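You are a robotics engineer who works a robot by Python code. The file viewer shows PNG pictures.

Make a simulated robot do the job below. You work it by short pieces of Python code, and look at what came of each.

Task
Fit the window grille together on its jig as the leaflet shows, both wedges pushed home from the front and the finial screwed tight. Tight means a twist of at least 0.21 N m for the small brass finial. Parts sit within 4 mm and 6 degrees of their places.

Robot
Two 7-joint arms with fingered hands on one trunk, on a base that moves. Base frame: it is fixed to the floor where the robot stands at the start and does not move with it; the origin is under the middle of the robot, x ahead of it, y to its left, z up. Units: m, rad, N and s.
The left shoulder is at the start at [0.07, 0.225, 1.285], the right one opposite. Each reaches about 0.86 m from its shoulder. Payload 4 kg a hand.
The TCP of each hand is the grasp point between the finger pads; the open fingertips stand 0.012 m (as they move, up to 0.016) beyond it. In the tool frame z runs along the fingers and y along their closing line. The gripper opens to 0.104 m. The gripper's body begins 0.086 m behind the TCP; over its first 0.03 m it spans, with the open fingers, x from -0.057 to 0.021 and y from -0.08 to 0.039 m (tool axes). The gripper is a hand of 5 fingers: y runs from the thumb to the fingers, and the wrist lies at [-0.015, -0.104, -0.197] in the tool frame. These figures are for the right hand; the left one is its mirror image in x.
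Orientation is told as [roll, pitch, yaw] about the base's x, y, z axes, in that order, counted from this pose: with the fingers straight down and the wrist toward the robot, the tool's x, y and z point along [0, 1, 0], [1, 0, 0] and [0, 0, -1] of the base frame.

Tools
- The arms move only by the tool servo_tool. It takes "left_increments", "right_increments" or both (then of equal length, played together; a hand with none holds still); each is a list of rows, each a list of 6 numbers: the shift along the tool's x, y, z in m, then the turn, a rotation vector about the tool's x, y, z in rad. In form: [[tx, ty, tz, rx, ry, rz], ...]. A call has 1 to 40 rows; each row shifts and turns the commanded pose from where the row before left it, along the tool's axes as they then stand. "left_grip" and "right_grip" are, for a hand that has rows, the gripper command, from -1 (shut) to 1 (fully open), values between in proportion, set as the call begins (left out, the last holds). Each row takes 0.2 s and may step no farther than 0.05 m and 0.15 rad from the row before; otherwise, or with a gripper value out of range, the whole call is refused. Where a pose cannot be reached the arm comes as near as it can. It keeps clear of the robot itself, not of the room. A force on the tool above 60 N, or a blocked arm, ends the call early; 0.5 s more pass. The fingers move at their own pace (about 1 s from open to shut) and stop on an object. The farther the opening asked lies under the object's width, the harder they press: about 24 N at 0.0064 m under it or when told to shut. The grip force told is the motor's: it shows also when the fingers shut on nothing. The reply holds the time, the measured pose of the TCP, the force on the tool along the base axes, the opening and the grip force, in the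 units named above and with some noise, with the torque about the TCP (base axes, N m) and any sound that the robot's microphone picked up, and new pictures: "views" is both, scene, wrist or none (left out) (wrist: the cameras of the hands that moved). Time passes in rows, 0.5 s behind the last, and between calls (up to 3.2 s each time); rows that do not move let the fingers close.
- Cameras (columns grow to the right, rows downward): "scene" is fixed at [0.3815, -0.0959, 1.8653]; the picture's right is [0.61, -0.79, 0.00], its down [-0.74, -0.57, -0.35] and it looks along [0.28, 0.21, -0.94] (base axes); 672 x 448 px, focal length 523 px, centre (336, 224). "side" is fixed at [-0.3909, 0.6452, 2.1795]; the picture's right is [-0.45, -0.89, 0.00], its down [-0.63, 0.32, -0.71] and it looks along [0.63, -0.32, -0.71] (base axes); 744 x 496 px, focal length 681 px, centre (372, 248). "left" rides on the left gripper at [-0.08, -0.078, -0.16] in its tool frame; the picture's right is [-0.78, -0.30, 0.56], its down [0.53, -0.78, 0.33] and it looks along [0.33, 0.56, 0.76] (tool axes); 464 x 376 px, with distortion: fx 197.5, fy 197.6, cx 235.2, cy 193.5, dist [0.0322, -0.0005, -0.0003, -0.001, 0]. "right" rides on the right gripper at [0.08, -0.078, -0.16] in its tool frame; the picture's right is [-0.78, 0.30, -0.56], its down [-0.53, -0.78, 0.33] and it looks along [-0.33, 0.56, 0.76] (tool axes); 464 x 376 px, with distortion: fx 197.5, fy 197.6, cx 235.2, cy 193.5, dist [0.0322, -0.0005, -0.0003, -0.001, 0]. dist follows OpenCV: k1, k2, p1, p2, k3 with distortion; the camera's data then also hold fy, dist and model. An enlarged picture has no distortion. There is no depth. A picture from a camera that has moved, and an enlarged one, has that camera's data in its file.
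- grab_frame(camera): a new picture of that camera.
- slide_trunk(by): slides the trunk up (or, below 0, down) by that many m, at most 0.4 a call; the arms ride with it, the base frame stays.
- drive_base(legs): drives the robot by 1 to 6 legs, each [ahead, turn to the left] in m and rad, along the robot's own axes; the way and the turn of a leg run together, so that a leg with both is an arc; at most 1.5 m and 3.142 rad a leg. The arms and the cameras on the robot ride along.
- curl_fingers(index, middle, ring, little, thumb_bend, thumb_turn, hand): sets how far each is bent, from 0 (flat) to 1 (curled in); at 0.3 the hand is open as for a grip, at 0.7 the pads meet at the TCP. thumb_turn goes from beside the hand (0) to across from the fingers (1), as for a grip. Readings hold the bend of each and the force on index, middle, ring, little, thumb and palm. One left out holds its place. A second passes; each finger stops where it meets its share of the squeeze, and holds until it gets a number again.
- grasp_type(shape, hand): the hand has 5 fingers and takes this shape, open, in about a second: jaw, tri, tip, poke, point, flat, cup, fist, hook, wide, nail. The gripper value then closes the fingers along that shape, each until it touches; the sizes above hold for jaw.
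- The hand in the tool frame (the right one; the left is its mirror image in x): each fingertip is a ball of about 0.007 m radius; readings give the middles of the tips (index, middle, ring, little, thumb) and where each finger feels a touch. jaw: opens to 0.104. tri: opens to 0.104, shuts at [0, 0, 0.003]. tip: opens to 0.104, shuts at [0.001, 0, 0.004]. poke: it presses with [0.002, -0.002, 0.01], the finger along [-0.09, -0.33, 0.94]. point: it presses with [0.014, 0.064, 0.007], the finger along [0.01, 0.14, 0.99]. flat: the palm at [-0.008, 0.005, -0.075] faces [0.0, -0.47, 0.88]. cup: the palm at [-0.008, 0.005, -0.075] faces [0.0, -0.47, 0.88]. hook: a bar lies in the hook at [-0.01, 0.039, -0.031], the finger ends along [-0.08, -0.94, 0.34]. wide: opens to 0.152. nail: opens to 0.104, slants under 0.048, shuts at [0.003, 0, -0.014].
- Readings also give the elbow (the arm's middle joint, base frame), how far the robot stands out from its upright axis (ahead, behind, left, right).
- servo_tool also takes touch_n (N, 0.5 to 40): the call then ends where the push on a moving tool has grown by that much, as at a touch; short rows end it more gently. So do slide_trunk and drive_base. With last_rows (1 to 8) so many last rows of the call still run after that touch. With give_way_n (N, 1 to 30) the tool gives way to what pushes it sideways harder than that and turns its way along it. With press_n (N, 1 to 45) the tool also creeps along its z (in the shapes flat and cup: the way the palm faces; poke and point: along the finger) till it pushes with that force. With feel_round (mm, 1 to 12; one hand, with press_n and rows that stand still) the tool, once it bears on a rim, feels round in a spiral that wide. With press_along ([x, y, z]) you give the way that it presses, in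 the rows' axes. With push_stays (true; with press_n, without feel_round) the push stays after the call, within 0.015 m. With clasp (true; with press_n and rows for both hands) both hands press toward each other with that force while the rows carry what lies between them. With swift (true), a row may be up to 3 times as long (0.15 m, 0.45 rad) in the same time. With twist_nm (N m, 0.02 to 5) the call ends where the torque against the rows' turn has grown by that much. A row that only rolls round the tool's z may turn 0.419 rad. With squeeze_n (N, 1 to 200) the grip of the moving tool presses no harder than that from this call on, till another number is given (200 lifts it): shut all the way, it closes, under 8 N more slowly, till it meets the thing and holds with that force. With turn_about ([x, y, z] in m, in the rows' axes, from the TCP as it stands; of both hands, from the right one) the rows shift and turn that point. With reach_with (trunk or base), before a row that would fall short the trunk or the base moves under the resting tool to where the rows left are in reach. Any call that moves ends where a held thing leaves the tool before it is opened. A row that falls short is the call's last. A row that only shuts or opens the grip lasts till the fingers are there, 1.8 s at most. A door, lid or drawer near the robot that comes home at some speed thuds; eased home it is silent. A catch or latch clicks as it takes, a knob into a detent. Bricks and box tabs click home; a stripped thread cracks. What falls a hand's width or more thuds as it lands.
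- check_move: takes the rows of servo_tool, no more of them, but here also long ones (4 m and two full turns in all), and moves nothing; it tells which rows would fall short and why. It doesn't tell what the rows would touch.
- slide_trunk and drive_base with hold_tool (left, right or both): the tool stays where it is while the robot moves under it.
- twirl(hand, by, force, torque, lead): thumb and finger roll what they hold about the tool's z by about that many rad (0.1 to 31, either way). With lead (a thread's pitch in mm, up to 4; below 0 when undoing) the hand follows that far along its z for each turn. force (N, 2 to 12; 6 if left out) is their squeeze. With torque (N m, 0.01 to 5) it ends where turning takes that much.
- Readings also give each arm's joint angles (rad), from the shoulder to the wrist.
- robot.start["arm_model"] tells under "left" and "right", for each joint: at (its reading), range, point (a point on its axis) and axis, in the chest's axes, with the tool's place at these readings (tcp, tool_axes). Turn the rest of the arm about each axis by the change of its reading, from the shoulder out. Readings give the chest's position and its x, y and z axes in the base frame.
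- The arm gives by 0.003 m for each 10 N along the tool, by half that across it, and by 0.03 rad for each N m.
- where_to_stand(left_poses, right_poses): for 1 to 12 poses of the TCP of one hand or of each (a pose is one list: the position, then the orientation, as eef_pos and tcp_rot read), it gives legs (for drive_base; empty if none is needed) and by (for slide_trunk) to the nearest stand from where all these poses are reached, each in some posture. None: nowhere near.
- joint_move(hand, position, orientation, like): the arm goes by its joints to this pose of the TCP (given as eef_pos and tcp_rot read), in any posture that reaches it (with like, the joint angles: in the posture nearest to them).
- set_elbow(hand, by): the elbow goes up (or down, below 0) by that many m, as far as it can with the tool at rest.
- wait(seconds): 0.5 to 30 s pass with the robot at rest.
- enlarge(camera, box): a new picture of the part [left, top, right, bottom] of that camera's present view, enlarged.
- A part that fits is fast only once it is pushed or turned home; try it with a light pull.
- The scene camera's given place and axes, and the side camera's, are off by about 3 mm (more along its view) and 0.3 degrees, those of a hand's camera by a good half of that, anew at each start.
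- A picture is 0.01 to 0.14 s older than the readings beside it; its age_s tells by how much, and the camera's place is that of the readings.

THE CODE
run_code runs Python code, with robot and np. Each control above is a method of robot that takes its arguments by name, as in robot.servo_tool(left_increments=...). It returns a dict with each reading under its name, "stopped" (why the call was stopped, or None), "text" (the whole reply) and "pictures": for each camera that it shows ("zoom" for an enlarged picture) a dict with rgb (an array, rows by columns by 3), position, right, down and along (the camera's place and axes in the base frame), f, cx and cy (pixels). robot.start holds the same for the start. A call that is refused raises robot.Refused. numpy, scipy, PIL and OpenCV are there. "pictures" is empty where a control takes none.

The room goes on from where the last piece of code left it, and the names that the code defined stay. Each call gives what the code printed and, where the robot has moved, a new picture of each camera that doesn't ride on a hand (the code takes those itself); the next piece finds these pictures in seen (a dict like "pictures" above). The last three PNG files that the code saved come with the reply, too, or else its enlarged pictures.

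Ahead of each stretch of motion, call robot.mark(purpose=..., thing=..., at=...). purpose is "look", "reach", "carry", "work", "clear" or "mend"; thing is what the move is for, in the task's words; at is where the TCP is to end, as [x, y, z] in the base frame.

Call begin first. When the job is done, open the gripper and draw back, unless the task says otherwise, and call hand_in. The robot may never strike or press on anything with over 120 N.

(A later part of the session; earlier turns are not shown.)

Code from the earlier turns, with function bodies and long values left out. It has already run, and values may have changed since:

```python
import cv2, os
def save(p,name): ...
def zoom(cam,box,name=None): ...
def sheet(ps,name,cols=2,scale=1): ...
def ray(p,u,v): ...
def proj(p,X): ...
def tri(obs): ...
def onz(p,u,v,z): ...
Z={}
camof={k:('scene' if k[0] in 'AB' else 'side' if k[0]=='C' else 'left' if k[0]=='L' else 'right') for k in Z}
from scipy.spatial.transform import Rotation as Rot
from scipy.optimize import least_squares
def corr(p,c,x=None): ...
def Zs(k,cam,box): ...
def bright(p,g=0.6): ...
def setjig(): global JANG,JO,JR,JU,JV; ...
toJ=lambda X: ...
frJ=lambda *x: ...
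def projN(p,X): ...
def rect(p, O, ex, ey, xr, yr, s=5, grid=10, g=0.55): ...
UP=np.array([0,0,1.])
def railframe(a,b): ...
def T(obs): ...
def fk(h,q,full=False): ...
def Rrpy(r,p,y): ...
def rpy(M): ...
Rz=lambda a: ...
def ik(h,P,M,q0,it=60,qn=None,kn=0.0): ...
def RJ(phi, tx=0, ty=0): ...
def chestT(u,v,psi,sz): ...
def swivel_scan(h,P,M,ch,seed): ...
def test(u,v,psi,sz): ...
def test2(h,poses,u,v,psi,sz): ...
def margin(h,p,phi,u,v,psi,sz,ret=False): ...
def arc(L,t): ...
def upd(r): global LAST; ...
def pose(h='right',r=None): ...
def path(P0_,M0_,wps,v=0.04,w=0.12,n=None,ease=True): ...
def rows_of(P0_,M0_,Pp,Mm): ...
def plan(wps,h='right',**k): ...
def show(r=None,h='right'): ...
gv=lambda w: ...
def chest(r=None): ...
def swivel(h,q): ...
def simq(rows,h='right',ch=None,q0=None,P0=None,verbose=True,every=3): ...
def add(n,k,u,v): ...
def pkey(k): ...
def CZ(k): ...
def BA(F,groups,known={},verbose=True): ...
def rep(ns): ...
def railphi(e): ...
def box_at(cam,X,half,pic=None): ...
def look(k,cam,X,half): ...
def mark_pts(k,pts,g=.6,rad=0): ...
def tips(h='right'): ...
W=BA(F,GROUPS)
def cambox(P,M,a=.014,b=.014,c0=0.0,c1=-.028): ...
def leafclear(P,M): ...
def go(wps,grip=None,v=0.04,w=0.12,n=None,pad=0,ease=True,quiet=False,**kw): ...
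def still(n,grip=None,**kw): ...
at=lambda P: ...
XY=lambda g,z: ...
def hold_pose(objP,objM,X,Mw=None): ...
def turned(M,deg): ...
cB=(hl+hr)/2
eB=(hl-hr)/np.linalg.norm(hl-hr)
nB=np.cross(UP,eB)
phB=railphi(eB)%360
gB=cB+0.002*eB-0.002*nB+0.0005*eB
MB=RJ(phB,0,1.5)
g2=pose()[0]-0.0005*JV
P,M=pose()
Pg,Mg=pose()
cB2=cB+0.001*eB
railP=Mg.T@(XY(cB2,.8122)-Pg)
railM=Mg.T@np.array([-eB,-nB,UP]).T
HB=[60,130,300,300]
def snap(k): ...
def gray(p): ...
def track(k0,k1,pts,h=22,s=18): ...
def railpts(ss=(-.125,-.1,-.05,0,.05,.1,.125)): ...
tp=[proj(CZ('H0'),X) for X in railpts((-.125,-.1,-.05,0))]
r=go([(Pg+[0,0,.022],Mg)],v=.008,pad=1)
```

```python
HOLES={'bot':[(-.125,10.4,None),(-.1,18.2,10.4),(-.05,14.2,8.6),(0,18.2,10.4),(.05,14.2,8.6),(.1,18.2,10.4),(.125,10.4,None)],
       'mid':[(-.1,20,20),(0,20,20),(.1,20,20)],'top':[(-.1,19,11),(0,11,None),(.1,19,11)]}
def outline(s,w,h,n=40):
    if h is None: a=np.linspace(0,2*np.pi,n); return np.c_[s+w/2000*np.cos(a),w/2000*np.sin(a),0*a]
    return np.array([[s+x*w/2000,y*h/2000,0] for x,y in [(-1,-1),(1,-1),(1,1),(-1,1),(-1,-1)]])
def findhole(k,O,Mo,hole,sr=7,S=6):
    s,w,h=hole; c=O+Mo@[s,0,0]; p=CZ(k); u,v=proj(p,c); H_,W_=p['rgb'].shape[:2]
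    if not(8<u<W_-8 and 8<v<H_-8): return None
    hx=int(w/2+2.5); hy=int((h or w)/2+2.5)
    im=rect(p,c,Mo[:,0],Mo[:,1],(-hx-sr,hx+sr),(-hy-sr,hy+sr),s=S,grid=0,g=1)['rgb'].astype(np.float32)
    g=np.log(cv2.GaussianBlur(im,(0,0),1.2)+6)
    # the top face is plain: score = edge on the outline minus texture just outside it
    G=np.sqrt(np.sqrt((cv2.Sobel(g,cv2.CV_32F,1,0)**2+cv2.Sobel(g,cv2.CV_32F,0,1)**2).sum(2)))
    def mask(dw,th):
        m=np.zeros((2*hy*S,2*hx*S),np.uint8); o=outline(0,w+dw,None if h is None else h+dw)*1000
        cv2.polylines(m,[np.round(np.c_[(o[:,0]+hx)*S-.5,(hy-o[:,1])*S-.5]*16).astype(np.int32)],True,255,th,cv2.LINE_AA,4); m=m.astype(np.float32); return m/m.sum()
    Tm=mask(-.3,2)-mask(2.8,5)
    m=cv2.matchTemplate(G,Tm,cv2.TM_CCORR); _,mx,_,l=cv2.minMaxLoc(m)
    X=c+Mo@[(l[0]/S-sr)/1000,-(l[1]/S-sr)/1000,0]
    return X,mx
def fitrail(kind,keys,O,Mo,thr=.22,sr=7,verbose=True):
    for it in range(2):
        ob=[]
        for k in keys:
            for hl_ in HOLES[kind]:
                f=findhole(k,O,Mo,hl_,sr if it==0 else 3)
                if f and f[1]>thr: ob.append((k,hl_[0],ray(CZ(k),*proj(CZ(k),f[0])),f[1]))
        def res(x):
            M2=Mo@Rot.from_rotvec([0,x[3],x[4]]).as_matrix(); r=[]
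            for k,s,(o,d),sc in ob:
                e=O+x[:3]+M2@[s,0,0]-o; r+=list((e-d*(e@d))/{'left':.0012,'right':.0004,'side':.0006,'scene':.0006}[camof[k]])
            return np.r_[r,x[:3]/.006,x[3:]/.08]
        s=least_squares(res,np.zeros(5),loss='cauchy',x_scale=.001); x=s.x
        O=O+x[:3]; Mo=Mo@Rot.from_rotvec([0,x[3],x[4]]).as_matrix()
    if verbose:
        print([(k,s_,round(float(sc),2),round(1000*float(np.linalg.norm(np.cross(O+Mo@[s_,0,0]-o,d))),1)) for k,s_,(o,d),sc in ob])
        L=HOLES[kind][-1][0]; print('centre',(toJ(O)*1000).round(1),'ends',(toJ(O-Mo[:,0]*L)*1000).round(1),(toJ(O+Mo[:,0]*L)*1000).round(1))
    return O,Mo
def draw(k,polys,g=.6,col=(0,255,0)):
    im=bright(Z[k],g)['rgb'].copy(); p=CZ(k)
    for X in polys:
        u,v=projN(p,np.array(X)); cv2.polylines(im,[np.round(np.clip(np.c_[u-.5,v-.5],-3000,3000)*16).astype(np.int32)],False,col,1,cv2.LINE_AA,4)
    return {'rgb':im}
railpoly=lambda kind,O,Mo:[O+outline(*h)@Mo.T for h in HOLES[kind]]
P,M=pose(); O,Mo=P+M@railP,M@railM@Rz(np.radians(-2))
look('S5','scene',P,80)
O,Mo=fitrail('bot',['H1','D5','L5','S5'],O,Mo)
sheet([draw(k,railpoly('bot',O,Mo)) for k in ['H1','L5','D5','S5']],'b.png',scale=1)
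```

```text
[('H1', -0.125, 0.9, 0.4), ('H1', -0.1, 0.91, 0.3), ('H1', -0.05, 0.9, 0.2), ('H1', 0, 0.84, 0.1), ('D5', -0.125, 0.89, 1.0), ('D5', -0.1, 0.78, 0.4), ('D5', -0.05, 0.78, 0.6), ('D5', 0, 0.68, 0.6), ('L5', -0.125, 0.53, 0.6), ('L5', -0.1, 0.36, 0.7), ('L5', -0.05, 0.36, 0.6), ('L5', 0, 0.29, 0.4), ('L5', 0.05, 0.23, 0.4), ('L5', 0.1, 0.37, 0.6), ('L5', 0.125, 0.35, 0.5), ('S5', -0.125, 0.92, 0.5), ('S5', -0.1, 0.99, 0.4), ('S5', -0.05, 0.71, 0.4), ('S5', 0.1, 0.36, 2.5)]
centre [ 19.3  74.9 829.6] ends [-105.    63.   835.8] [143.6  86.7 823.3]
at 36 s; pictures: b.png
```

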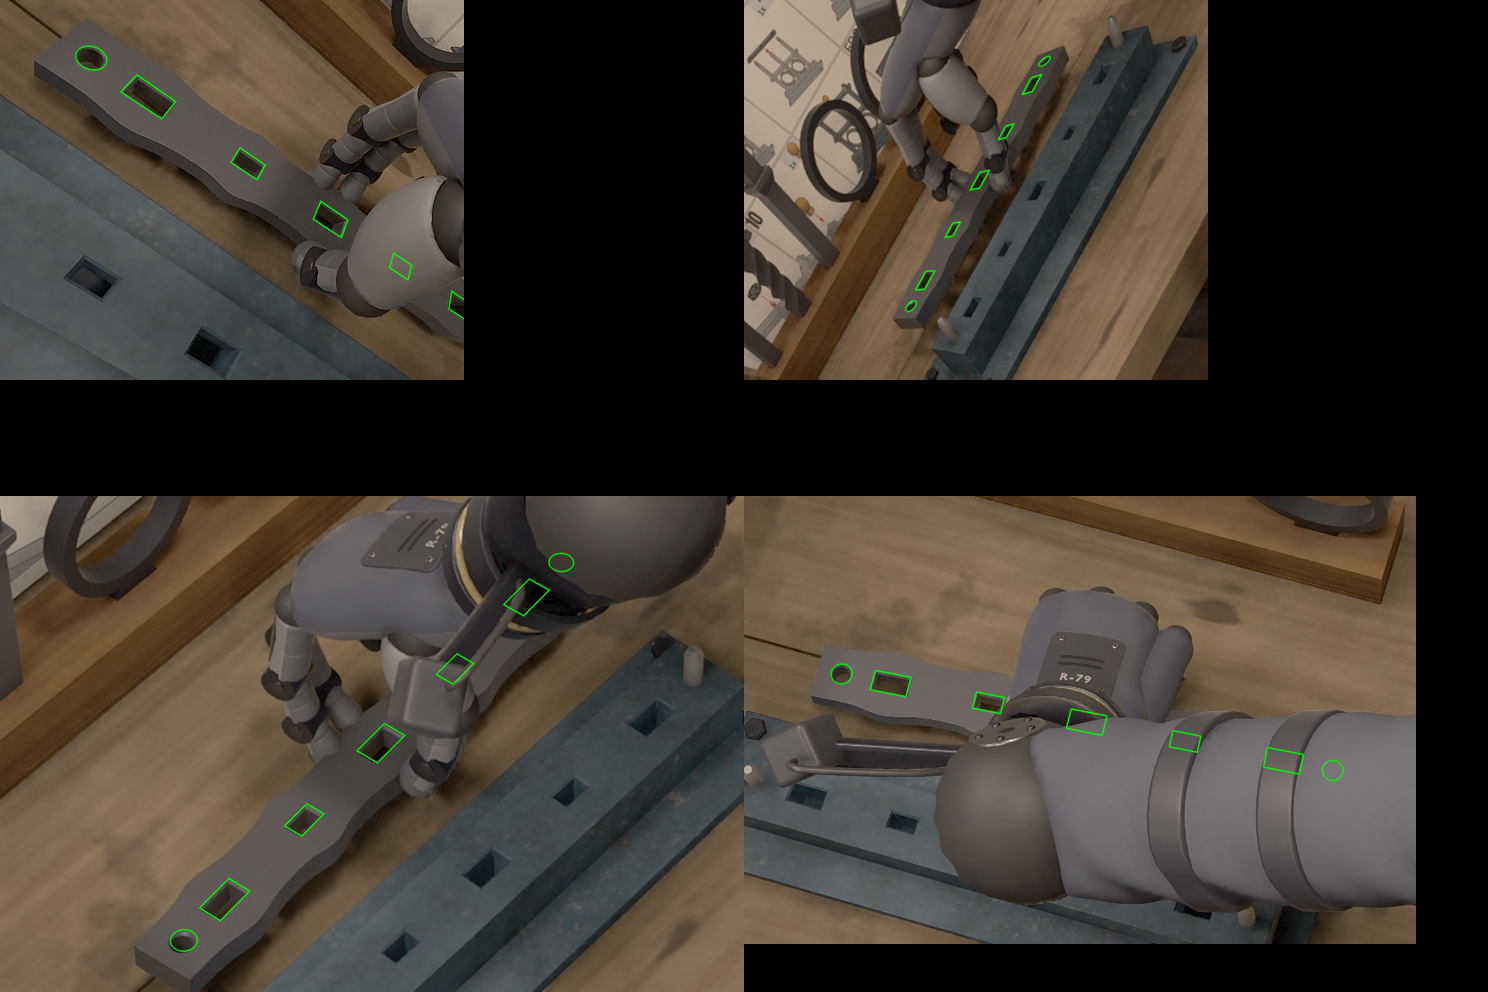

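```python
def inhand(O,Mo):
    P,M=pose(); return M.T@(O-P),M.T@Mo
railP,railM=inhand(O,Mo)
Ph,Mh=hold_pose(railP,railM,frJ(0,0,.8755))
P,M=pose()
r=go([(P+[0,0,.036]-0.006*JV,Mh),(Ph+[0,0,.003]+0.02*JV,Mh),(Ph,Mh)],v=.018,pad=1); print(r['right_fingertips'],r.get('right_touch'))
def refit(kind,cams=('right','side','left','scene'),img='c.png',extra=[]):
    global railP,railM
    P,M=pose(); O,Mo=P+M@railP,M@railM; ks=[]
    if 'right' in cams: snap('H2'); ks.append('H2')
    if 'side' in cams: look('D5','side',O,62); ks.append('D5')
    if 'left' in cams: look('L5','left',O,75); ks.append('L5')
    if 'scene' in cams: look('S5','scene',O,80); ks.append('S5')
    O,Mo=fitrail(kind,ks,O,Mo,thr=.33)
    p2,m2=inhand(O,Mo); print('shift in hand mm',((p2-railP)*1000).round(1),'deg',np.degrees(Rot.from_matrix(railM.T@m2).as_rotvec()).round(2)); railP,railM=p2,m2
    if img: sheet([draw(k,railpoly(kind,O,Mo)+extra) for k in ks],img)
    return O,Mo
pinpoly=[W[n]+outline(0,4.5,None) for n in('pinL','pinR')]
O,Mo=refit('bot',extra=pinpoly); print(toJ(W['pinL']),toJ(W['pinR']),track('H1','H2',tp))
```

```text
t 38.4 stopped None | TCP [ -2.9  -0.2 875. ] phi,rv,ru [ 2.61 -0.99 -0.24] | F(J) [-0.5  0.6 -6.4] T(J) [-0.02  0.02 -0.04] | w 0.0252 gf 18.1 ff [7.7, 9.9, 0.0, 0.1, 15.4, 0.0]
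   elbow [0.284 0.001 1.181] q [1.22, 0.698, -1.95, 2.157, 0.398, -1.539, 2.046] chest z 1.2792
    ["right joints allow a turn about the tool's z of: [1.222, -1.396]", 'stops so far: 1']
[[0.0072, 0.0177, 0.0038], [-0.0094, 0.0192, 0.0043], [-0.0244, -0.0035, -0.0652], [-0.0368, -0.0054, -0.0699], [-0.0015, -0.0216, 0.0027]] [[0.0064, 0.0152, 0.0046], [-0.0094, 0.0162, 0.0036], None, None, [-0.0009, -0.0165, 0.0039]]
[('H2', -0.125, 0.87, 2.3), ('H2', -0.1, 0.83, 2.0), ('H2', -0.05, 0.88, 2.2), ('H2', 0, 0.8, 2.1), ('D5', -0.125, 0.85, 1.0), ('D5', -0.1, 0.74, 0.2), ('D5', -0.05, 0.84, 0.2), ('L5', -0.125, 0.63, 1.1), ('L5', -0.1, 0.44, 1.1), ('L5', -0.05, 0.48, 0.9), ('L5', 0, 0.41, 0.6), ('L5', 0.05, 0.39, 0.5), ('L5', 0.1, 0.44, 0.7), ('S5', -0.125, 1.21, 0.2), ('S5', -0.1, 1.11, 0.7), ('S5', -0.05, 0.38, 2.1)]
centre [ -0.2  -0.6 874.7] ends [-125.2   -3.2  873.9] [124.8   2.  875.6]
shift in hand mm [0.2 0.5 0.2] deg [-0.   -0.51  1.  ]
[-0.1254  0.0001  0.8514] [ 0.1259 -0.0001  0.8514] [(-2.6, 4.4, 0.97), (-1.6, 3.6, 0.73), (-0.4, 1.6, 0.95), (0.4, 0.4, 0.82)]
at 38 s; pictures: scene, side, c.png
```

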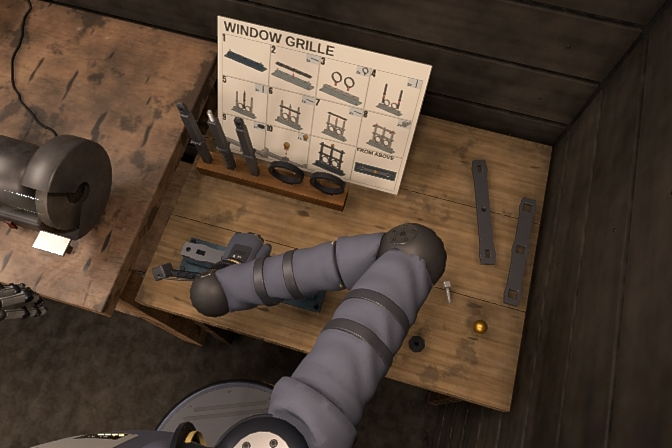

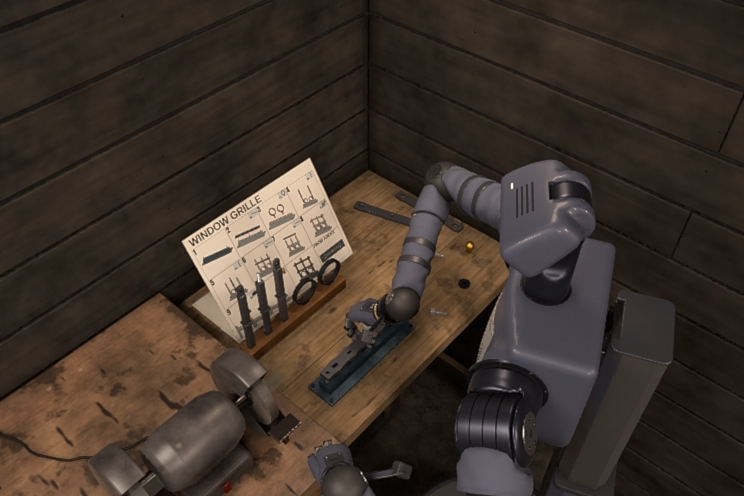

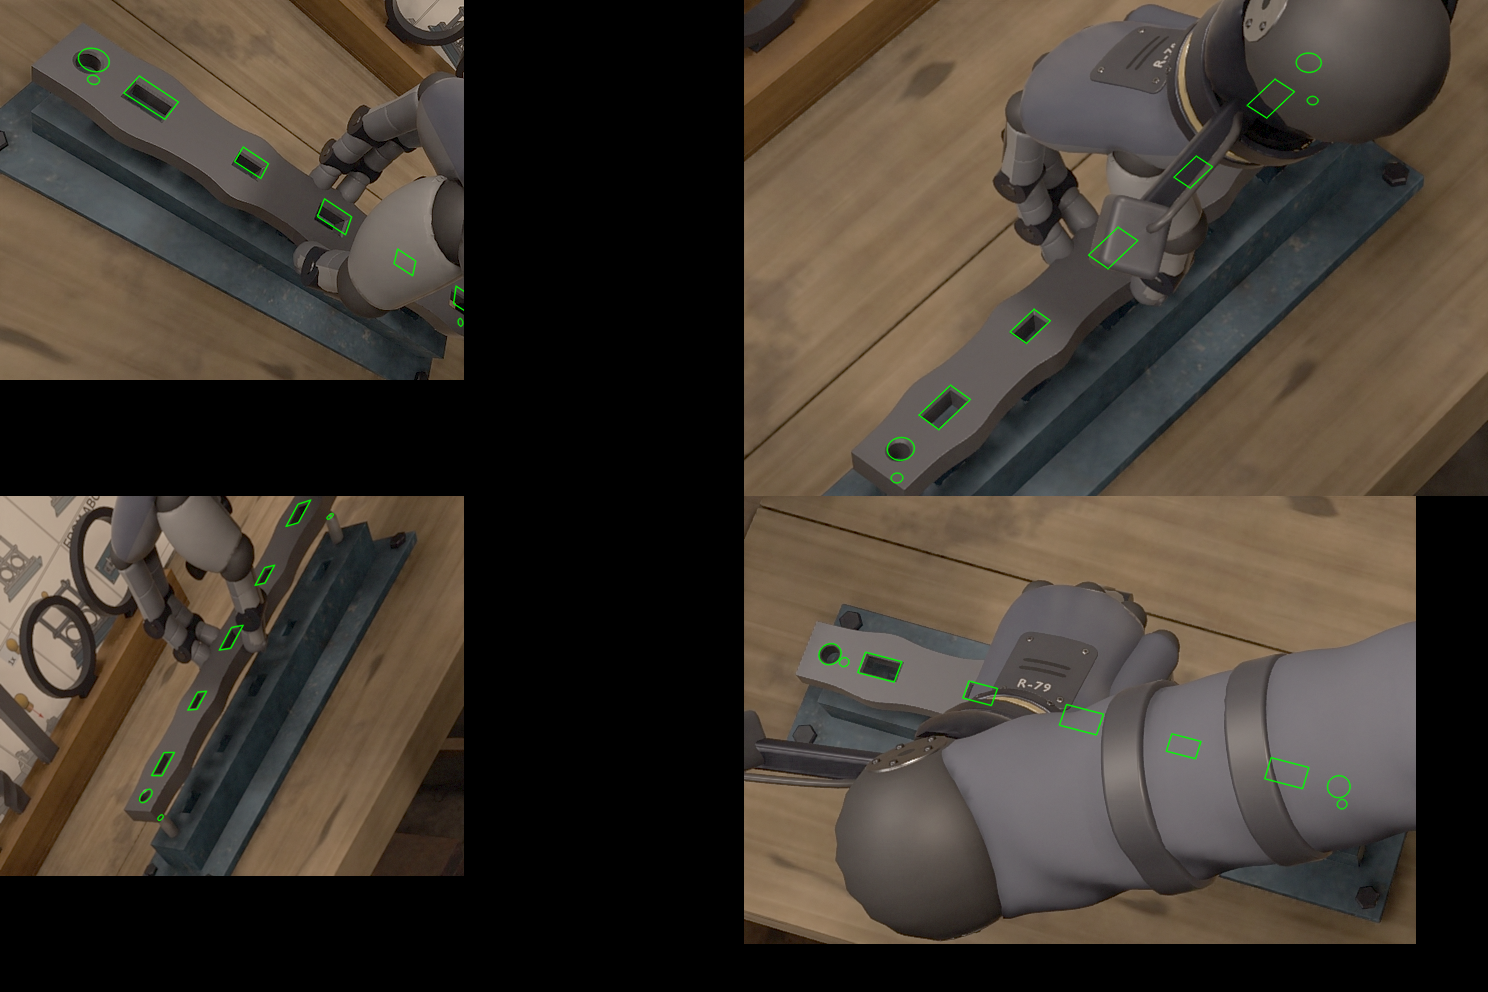

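```python
Ph,Mh=hold_pose(railP,railM,frJ(0.0002,0,.866))
r=go([(Ph,Mh),(Ph-[0,0,.010],Mh)],v=.004,w=.01,ease=False,touch_n=4); print(r.get('right_touch'))
O,Mo=refit('bot',extra=pinpoly)
```

```text
t 39.9 stopped None | TCP [ -2.5   0.4 857.7] phi,rv,ru [ 1.46 -0.87 -0.26] | F(J) [-1.2 -0.6 -6.8] T(J) [-0.   -0.01  0.  ] | w 0.0252 gf 18.2 ff [7.6, 9.4, 0.1, 0.1, 16.0, 0.1]
   elbow [ 0.284 -0.005  1.171] q [1.189, 0.679, -1.967, 2.11, 0.374, -1.52, 2.075] chest z 1.2806
    ["right joints allow a turn about the tool's z of: [1.222, -1.396]", 'stops so far: 1']
[[0.0066, 0.0149, 0.0034], [-0.0086, 0.0157, 0.0038], None, None, [-0.0006, -0.0163, 0.0024]]
[('H2', -0.125, 0.8, 1.2), ('H2', -0.1, 0.99, 0.9), ('H2', -0.05, 0.95, 1.3), ('H2', 0, 0.84, 1.5), ('D5', -0.125, 0.84, 1.3), ('D5', -0.1, 0.93, 0.5), ('D5', -0.05, 0.87, 0.5), ('L5', -0.125, 0.65, 1.1), ('L5', -0.1, 0.43, 1.2), ('L5', -0.05, 0.45, 0.9), ('L5', 0, 0.38, 0.6), ('L5', 0.05, 0.38, 0.6), ('L5', 0.1, 0.45, 0.6), ('L5', 0.125, 0.37, 0.2), ('S5', -0.125, 1.02, 0.3), ('S5', -0.1, 1.11, 0.6), ('S5', -0.05, 0.43, 0.6)]
centre [  0.4  -0.1 857.2] ends [-124.6   -0.2  857.1] [125.4  -0.  857.3]
shift in hand mm [-0.3 -0.1  0.2] deg [-0.    0.24  0.02]
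at 40 s; pictures: scene, side, c.png
```

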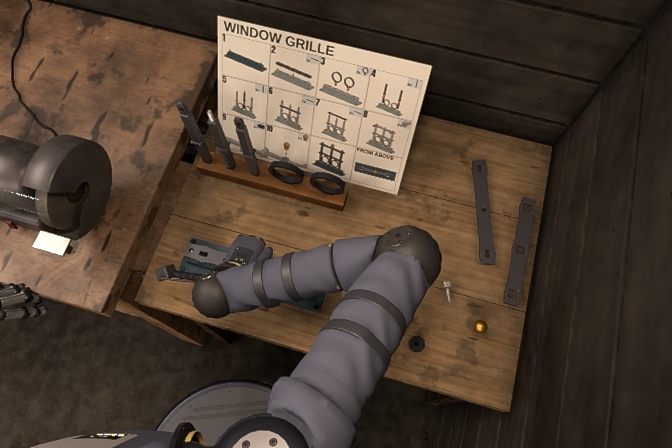

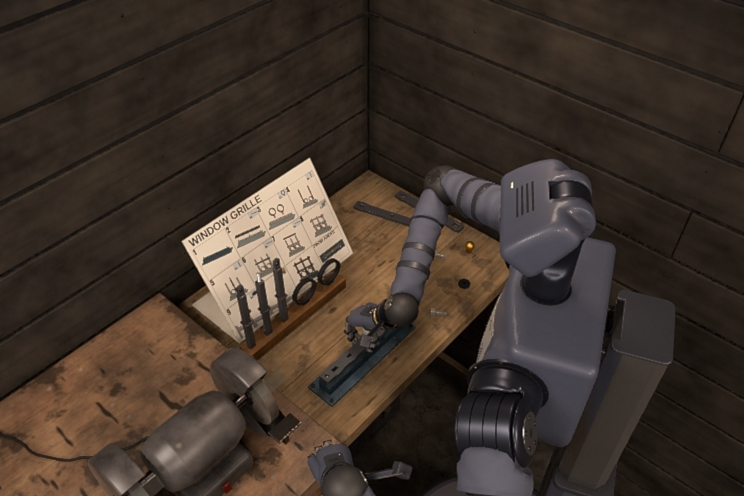

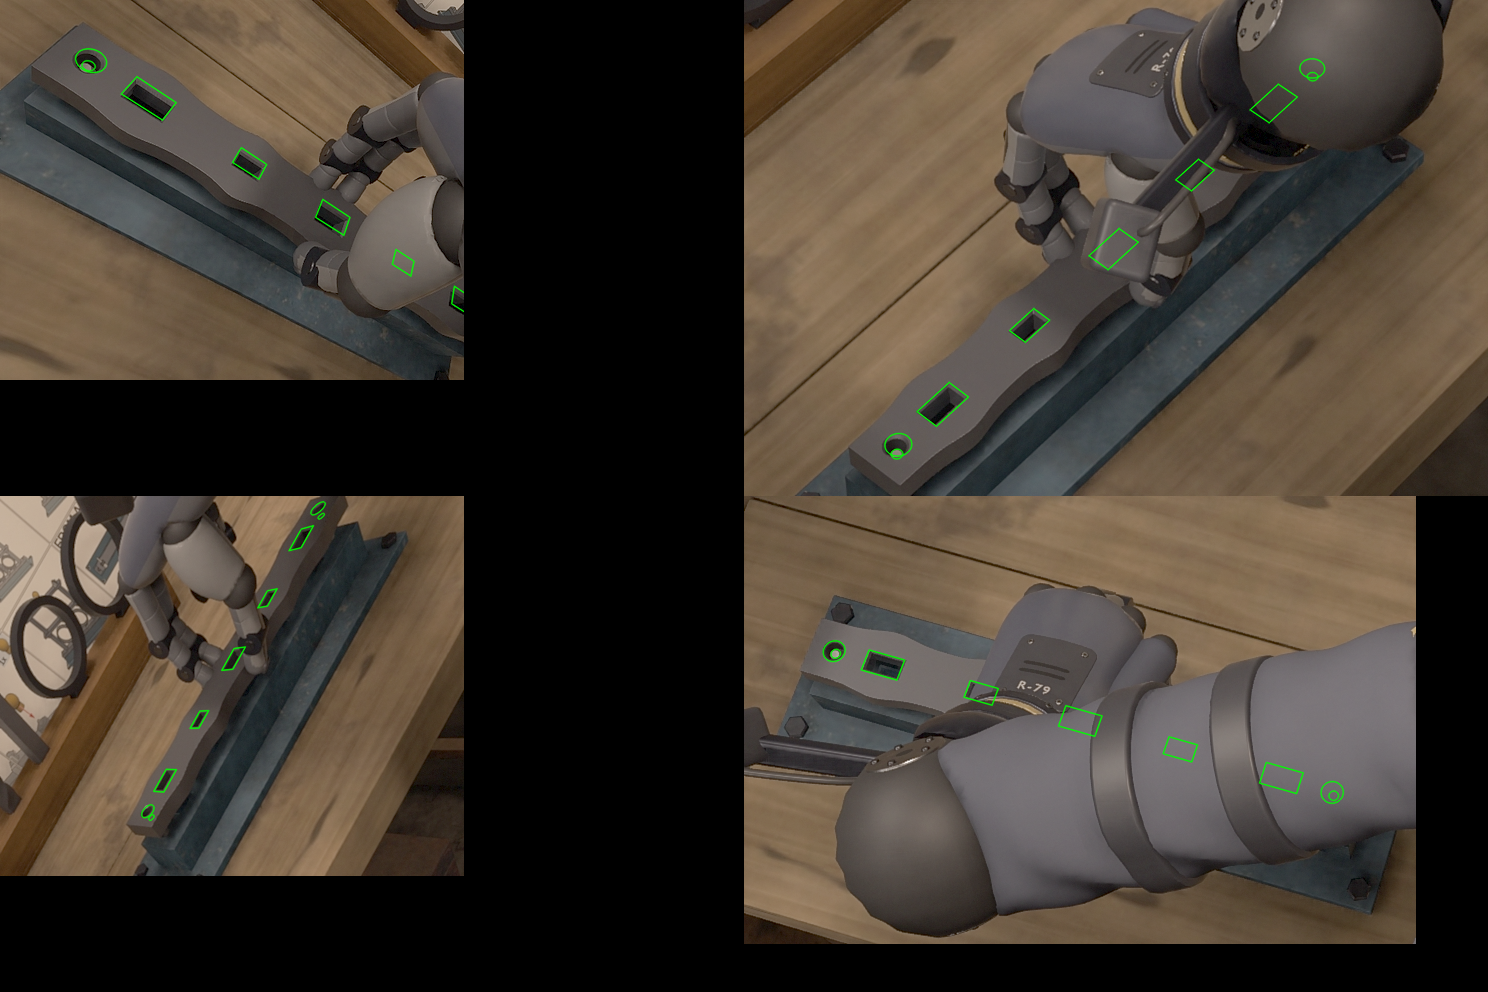

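```python
P,M=pose()
r=go([(P-[0,0,.019]-0.0003*JU,M)],v=.004,ease=False,touch_n=10); print(r.get('right_touch'))
O,Mo=refit('bot',img=None)
Zs('S_r2','scene',[255,140,360,210]); Zs('D_r2','side',[280,248,355,310])
sheet([rect(CZ(k),frJ(0,.2035,0),JU,UP,(-40,150),(825,930),s=4) for k in ['S_r2','D_r2','R_ring','L_rack2']],'a.png')
```

```text
t 41.5 stopped stopped in row 5 (right hand): the force on the tool changed by as much as was asked; the commanded pose now lies on the row's line, as far along as the tool got | TCP [ -3.    1.8 847.3] phi,rv,ru [ 1.35 -0.97  0.02] | F(J) [-0.8 -1.1 -3.9] T(J) [ 0.05  0.02 -0.06] | w 0.0252 gf 17.9 ff [8.1, 9.7, 0.0, 0.0, 16.1, 0.0]
   elbow [ 0.279 -0.006  1.166] q [1.159, 0.67, -1.965, 2.08, 0.346, -1.51, 2.08] chest z 1.2805
    ["right joints allow a turn about the tool's z of: [1.222, -1.571]", 'stops so far: 1', "stopped in row 5 (right hand): the force on the tool changed by as much as was asked; the commanded pose now lies on the row's line, as far along as the tool got"]
[[0.0078, 0.0146, 0.0038], [-0.009, 0.0155, 0.0034], None, None, [-0.0021, -0.0187, 0.0024]]
[('H2', -0.125, 0.95, 0.5), ('H2', -0.1, 1.04, 0.2), ('H2', -0.05, 0.99, 0.1), ('H2', 0, 0.82, 0.3), ('D5', -0.125, 0.77, 0.8), ('D5', -0.1, 0.94, 0.4), ('D5', -0.05, 0.93, 0.5), ('L5', -0.125, 0.38, 1.1), ('L5', -0.1, 0.51, 2.1), ('L5', -0.05, 0.52, 1.7), ('L5', 0, 0.43, 1.2), ('L5', 0.05, 0.45, 0.8), ('L5', 0.1, 0.46, 0.2), ('S5', -0.125, 1.17, 0.2), ('S5', -0.1, 1.18, 0.8), ('S5', -0.05, 0.51, 0.9)]
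centre [ -0.1  -1.1 846.7] ends [-125.1   -0.2  845.6] [124.9  -2.  847.7]
shift in hand mm [ 0.  -2.4  0.1] deg [ 0.   -0.35 -0.35]
at 42 s; pictures: scene, side, a.png
```

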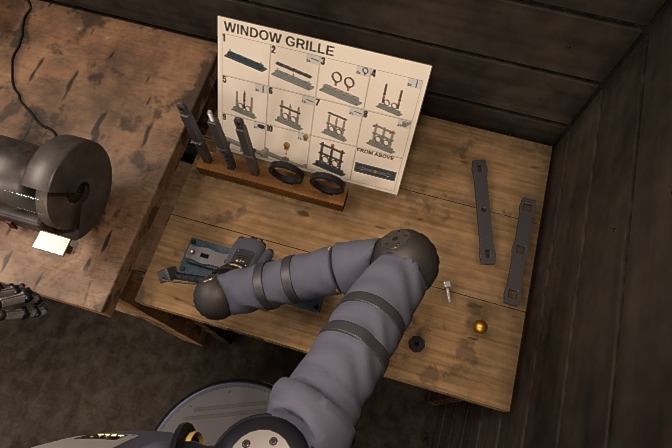

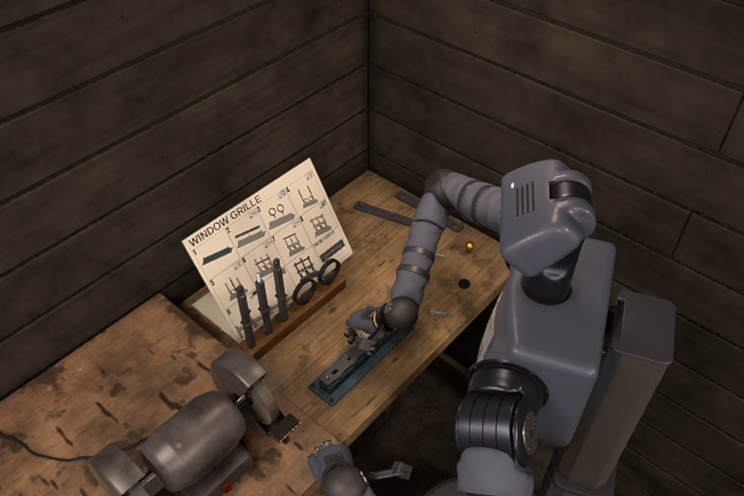

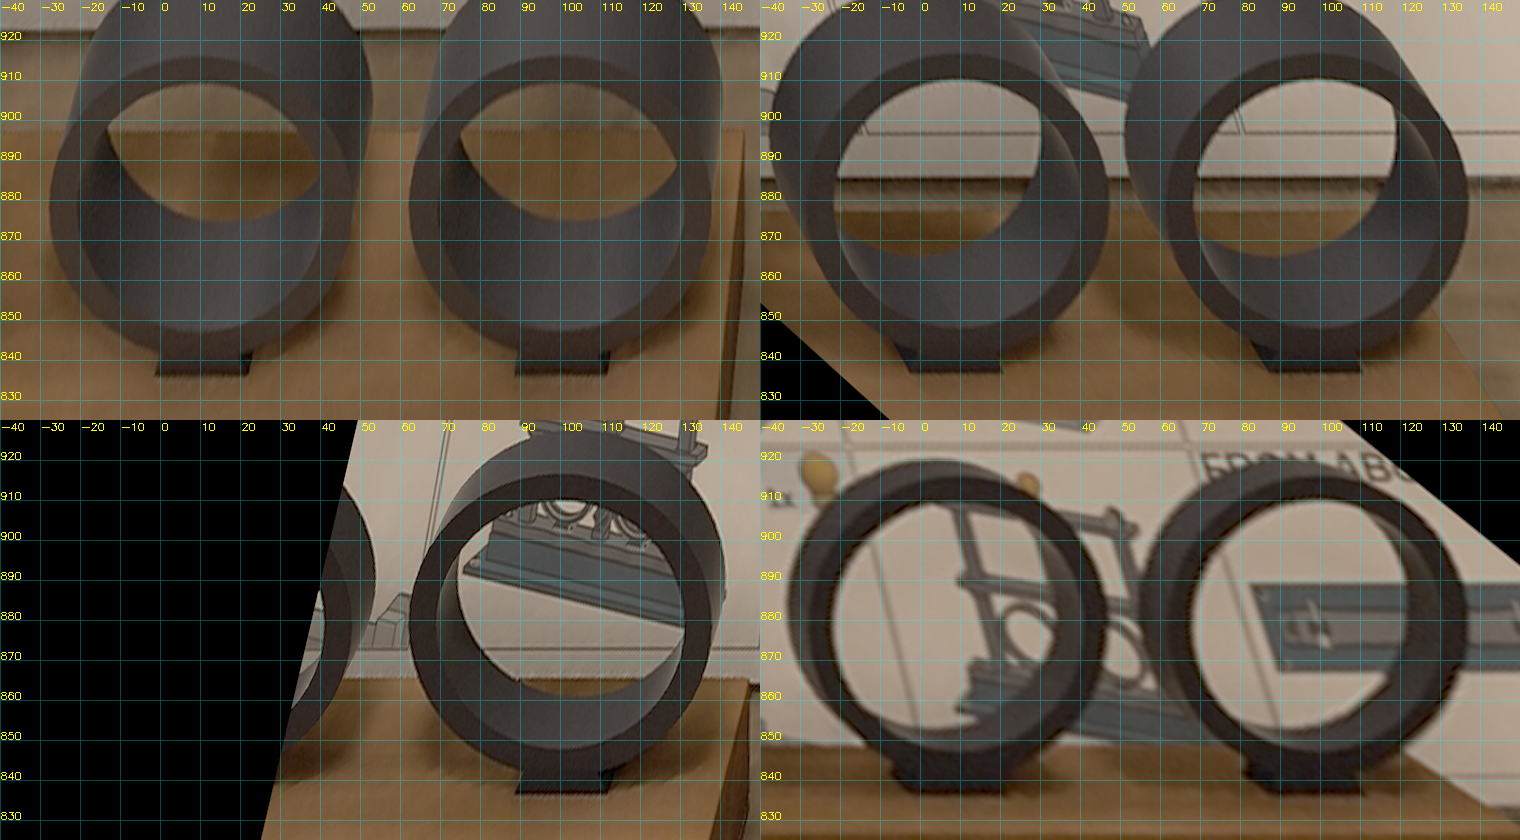

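```python
P,M=pose()
robot.mark(purpose='clear',thing='bottom rail',at=at(P+[0,0,.03]))
r=still(2,grip=gv(.042))
RZ=.8788; RV=.2102
g=frJ(.0097-.001,RV,.9155); MR=RJ(0,-.5,0)
wps=[(P+[0,0,.035],M),(frJ(.006,.13,.945),MR),(XY(g,.952)-.008*JV,MR),(XY(g,.934),MR)]
rows=plan(wps,v=.035); o=simq(rows,every=5)
robot.mark(purpose='reach',thing='ring',at=at(g))
r=upd(robot.servo_tool(right_increments=rows)); show(r)
Zs('S_j','scene',[175,215,340,325]); Zs('D_j','side',[300,305,425,410])
O,Mo=fitrail('bot',['S_j','D_j'],frJ(0,0,.845),JR,thr=.5)
def circ(c,M_,r,n=48):
    a=np.linspace(0,2*np.pi,n); return c+np.c_[r*np.cos(a),0*a,r*np.sin(a)]@M_.T
def ringpoly(c,M_,t=.007): return [circ(c-M_[:,1]*t,M_,.0375),circ(c-M_[:,1]*t,M_,.031)]
rc=frJ(.0097,RV,RZ)
look('R9','right',rc,70); look('D9','side',rc+[0,0,.02],32)
sheet([draw(k,ringpoly(rc,JR)+[t+outline(0,2,None) for t in tips()]) for k in ['R9','D9']],'a.png')
```

```text
t 43.2 stopped None | TCP [ -2.5   1.3 844.9] phi,rv,ru [ 1.35 -0.98 -0.09] | F(J) [-0.   0.5 -0.2] T(J) [-0.03 -0.02  0.02] | w 0.0432 gf 0.0 ff [0.1, 0.0, 0.0, 0.1, 0.1, 0.0]
   elbow [ 0.281 -0.006  1.167] q [1.157, 0.672, -1.969, 2.08, 0.34, -1.506, 2.08] chest z 1.2799
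    ["right joints allow a turn about the tool's z of: [1.222, -1.571]", 'stops so far: 1']
   0 tcp [-0.003  0.001  0.856] elb [ 0.282 -0.003  1.17 ] umax 0.322 sw 94 q [ 1.18  0.68 -1.96  2.1   0.37 -1.52  2.07] err 0.0
   5 tcp [0.005 0.12  0.943] elb [0.316 0.001 1.235] umax 0.328 sw 98 q [ 1.4   0.81 -1.83  1.97  0.64 -1.35  1.77] err 0.0
   9 tcp [0.009 0.21  0.934] elb [0.3   0.007 1.235] umax 0.309 sw 100 q [ 1.41  0.76 -1.81  1.64  0.72 -1.14  1.57] err 0.0
t 45.7 stopped None | TCP [  9.2 208.4 934.5] phi,rv,ru [-0.26 -0.    0.52] | F(J) [-0.1  0.3  0.4] T(J) [-0.03  0.01 -0.05] | w 0.0432 gf 0.1 ff [0.1, 0.1, 0.0, 0.0, 0.0, 0.0]
   elbow [0.298 0.004 1.235] q [1.396, 0.763, -1.792, 1.648, 0.71, -1.154, 1.573] chest z 1.2815
    ["right joints allow a turn about the tool's z of: [2.094, -0.873]", 'stops so far: 1']
[('S_j', -0.125, 1.11, 0.7), ('S_j', -0.1, 1.16, 0.2), ('S_j', -0.05, 1.1, 0.2), ('S_j', 0, 1.1, 0.2), ('S_j', 0.05, 1.14, 0.2), ('S_j', 0.1, 1.15, 0.2), ('S_j', 0.125, 1.24, 1.2), ('D_j', -0.125, 0.75, 1.1), ('D_j', -0.1, 0.89, 0.3), ('D_j', -0.05, 0.86, 0.3), ('D_j', 0, 0.84, 0.1), ('D_j', 0.05, 0.79, 0.1), ('D_j', 0.1, 0.84, 0.1)]
centre [  0.4   0.3 844.9] ends [-124.6    0.1  844.9] [125.4   0.5 844.9]
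at 46 s; pictures: scene, side, a.png
```

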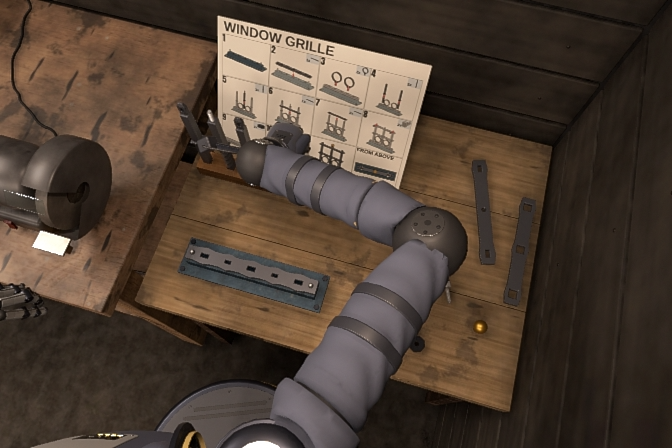

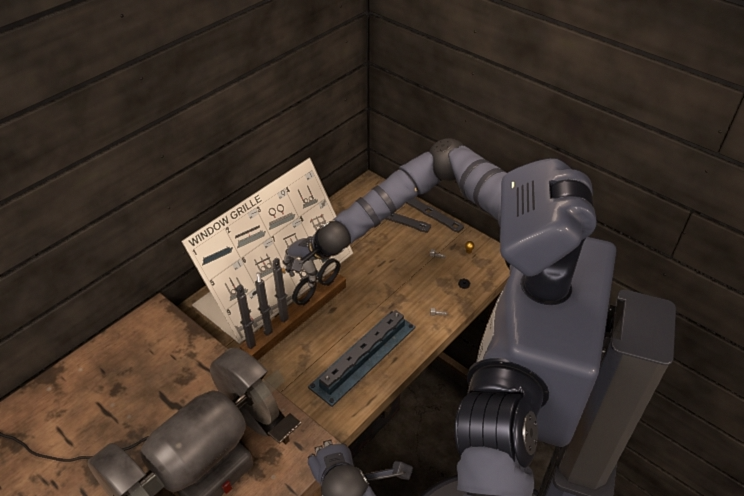

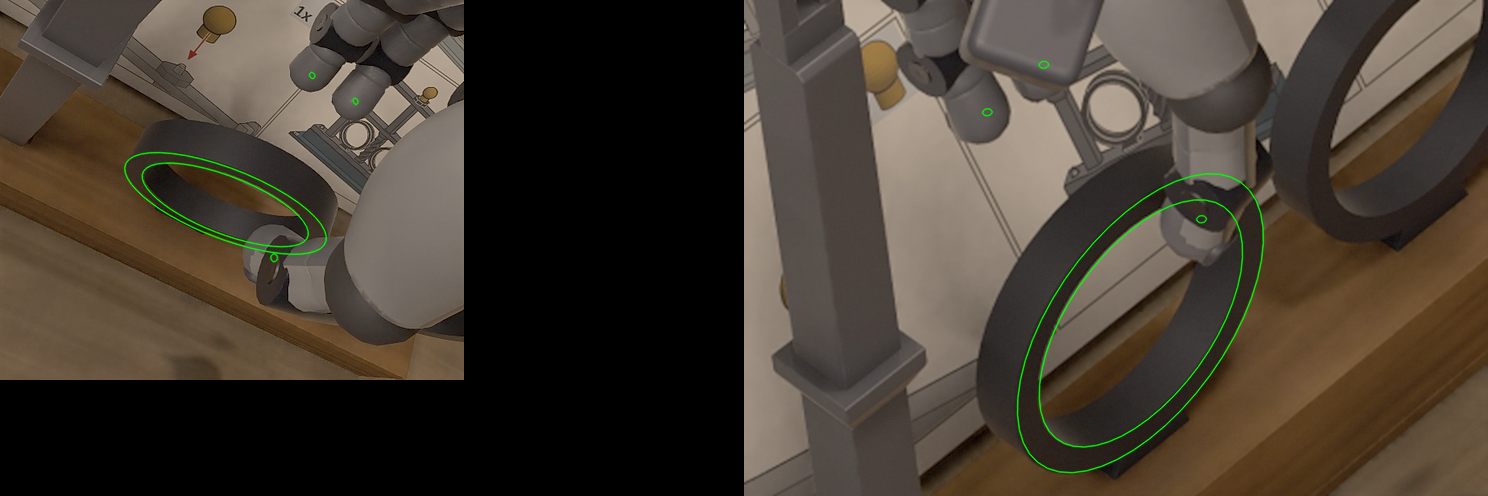

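```python
g=frJ(.0097+.001,RV,.9155)
r=go([(g,MR)],v=.008,ease=False,grip=gv(.028),pad=1)
r=still(4,grip=-1,squeeze_n=12); print(r['right_fingertips'],r.get('right_touch'))
Pg,Mg=pose(); ringP,ringM=inhand(rc,JR)
robot.mark(purpose='carry',thing='ring',at=at(frJ(-.049,0,.925)))
r=go([(Pg+[0,0,.04],Mg)],v=.010,pad=1); print(r['right_fingertips'],r.get('right_touch'))
P,M=pose(); c=P+M@ringP; 
look('R9','right',c-[0,0,.02],60); look('D9','side',c-[0,0,.015],36); look('L9','left',c-[0,0,.01],32)
sheet([draw(k,ringpoly(c,M@ringM)) for k in ['R9','L9','D9']],'a.png',cols=3)
```

```text
t 46.8 stopped None | TCP [ 11.  211.6 916.1] phi,rv,ru [0.26 0.23 0.63] | F(J) [-0.4  0.5 -0.2] T(J) [-0.01  0.02  0.02] | w 0.0269 gf 0.0 ff [0.1, 0.1, 0.0, 0.0, 0.1, 0.1]
   elbow [0.298 0.002 1.225] q [1.36, 0.756, -1.794, 1.614, 0.681, -1.114, 1.58] chest z 1.2815
    ["right joints allow a turn about the tool's z of: [2.094, -0.873]", 'stops so far: 1']
t 48.7 stopped None | TCP [ 11.1 211.4 915.8] phi,rv,ru [0.26 0.23 0.51] | F(J) [-0.1 -0.5 -0.7] T(J) [-0.01 -0.04 -0.02] | w 0.0055 gf 11.8 ff [5.8, 7.2, 0.0, 0.1, 13.4, 0.1]
   elbow [0.298 0.002 1.225] q [1.358, 0.756, -1.796, 1.614, 0.681, -1.114, 1.58] chest z 1.2815
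    ["right joints allow a turn about the tool's z of: [2.094, -0.873]", 'stops so far: 1']
[[0.0076, 0.0095, 0.0038], [-0.0074, 0.0087, 0.0037], [-0.0242, -0.0068, -0.06], [-0.0357, -0.0067, -0.0661], [0.0004, -0.0118, 0.0029]] [[0.0086, 0.0052, 0.0035], [-0.0075, 0.004, 0.0041], None, None, [-0.0001, -0.0073, 0.0032]]
t 50.8 stopped None | TCP [ 11.2 212.3 957.2] phi,rv,ru [0.26 0.23 0.63] | F(J) [ 0.4 -0.9 -1.8] T(J) [-0.01 -0.01  0.  ] | w 0.0043 gf 11.8 ff [5.4, 7.5, 0.0, 0.0, 13.0, 0.0]
   elbow [0.307 0.007 1.245] q [1.443, 0.787, -1.785, 1.676, 0.756, -1.169, 1.539] chest z 1.2811
    ["right joints allow a turn about the tool's z of: [2.269, -0.873]", 'stops so far: 1']
[[0.0096, 0.0096, 0.0048], [-0.0084, 0.0108, 0.005], [-0.0252, -0.0047, -0.0653], [-0.0363, -0.0062, -0.0705], [0.0004, -0.0118, 0.0029]] [[0.0093, 0.0047, 0.0047], [-0.0074, 0.0051, 0.0047], None, None, [0.001, -0.0069, 0.0033]]
at 51 s; pictures: scene, side
```

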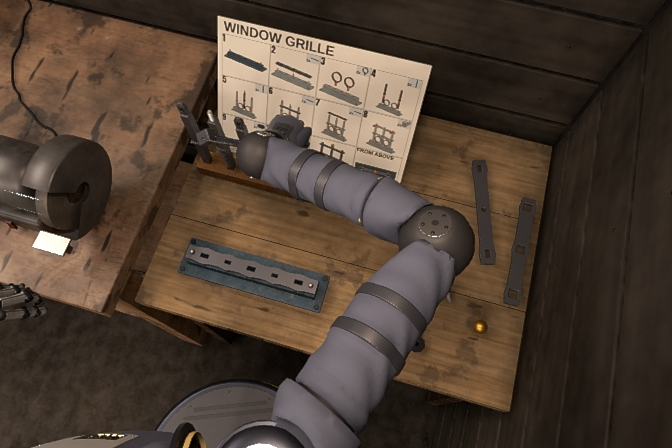

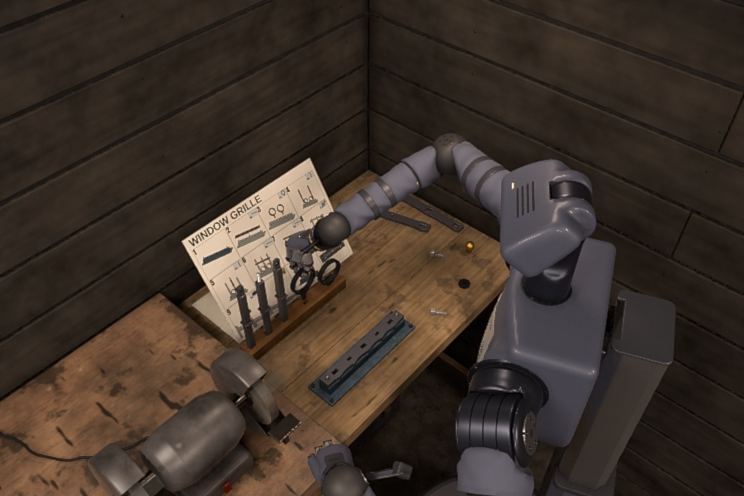

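```python
sheet([draw(k,ringpoly(c,M@ringM),.5) for k in ['R9','L9','D9']],'a.png',cols=2,scale=1.2)
```

```text
at 51 s; pictures: a.png
```

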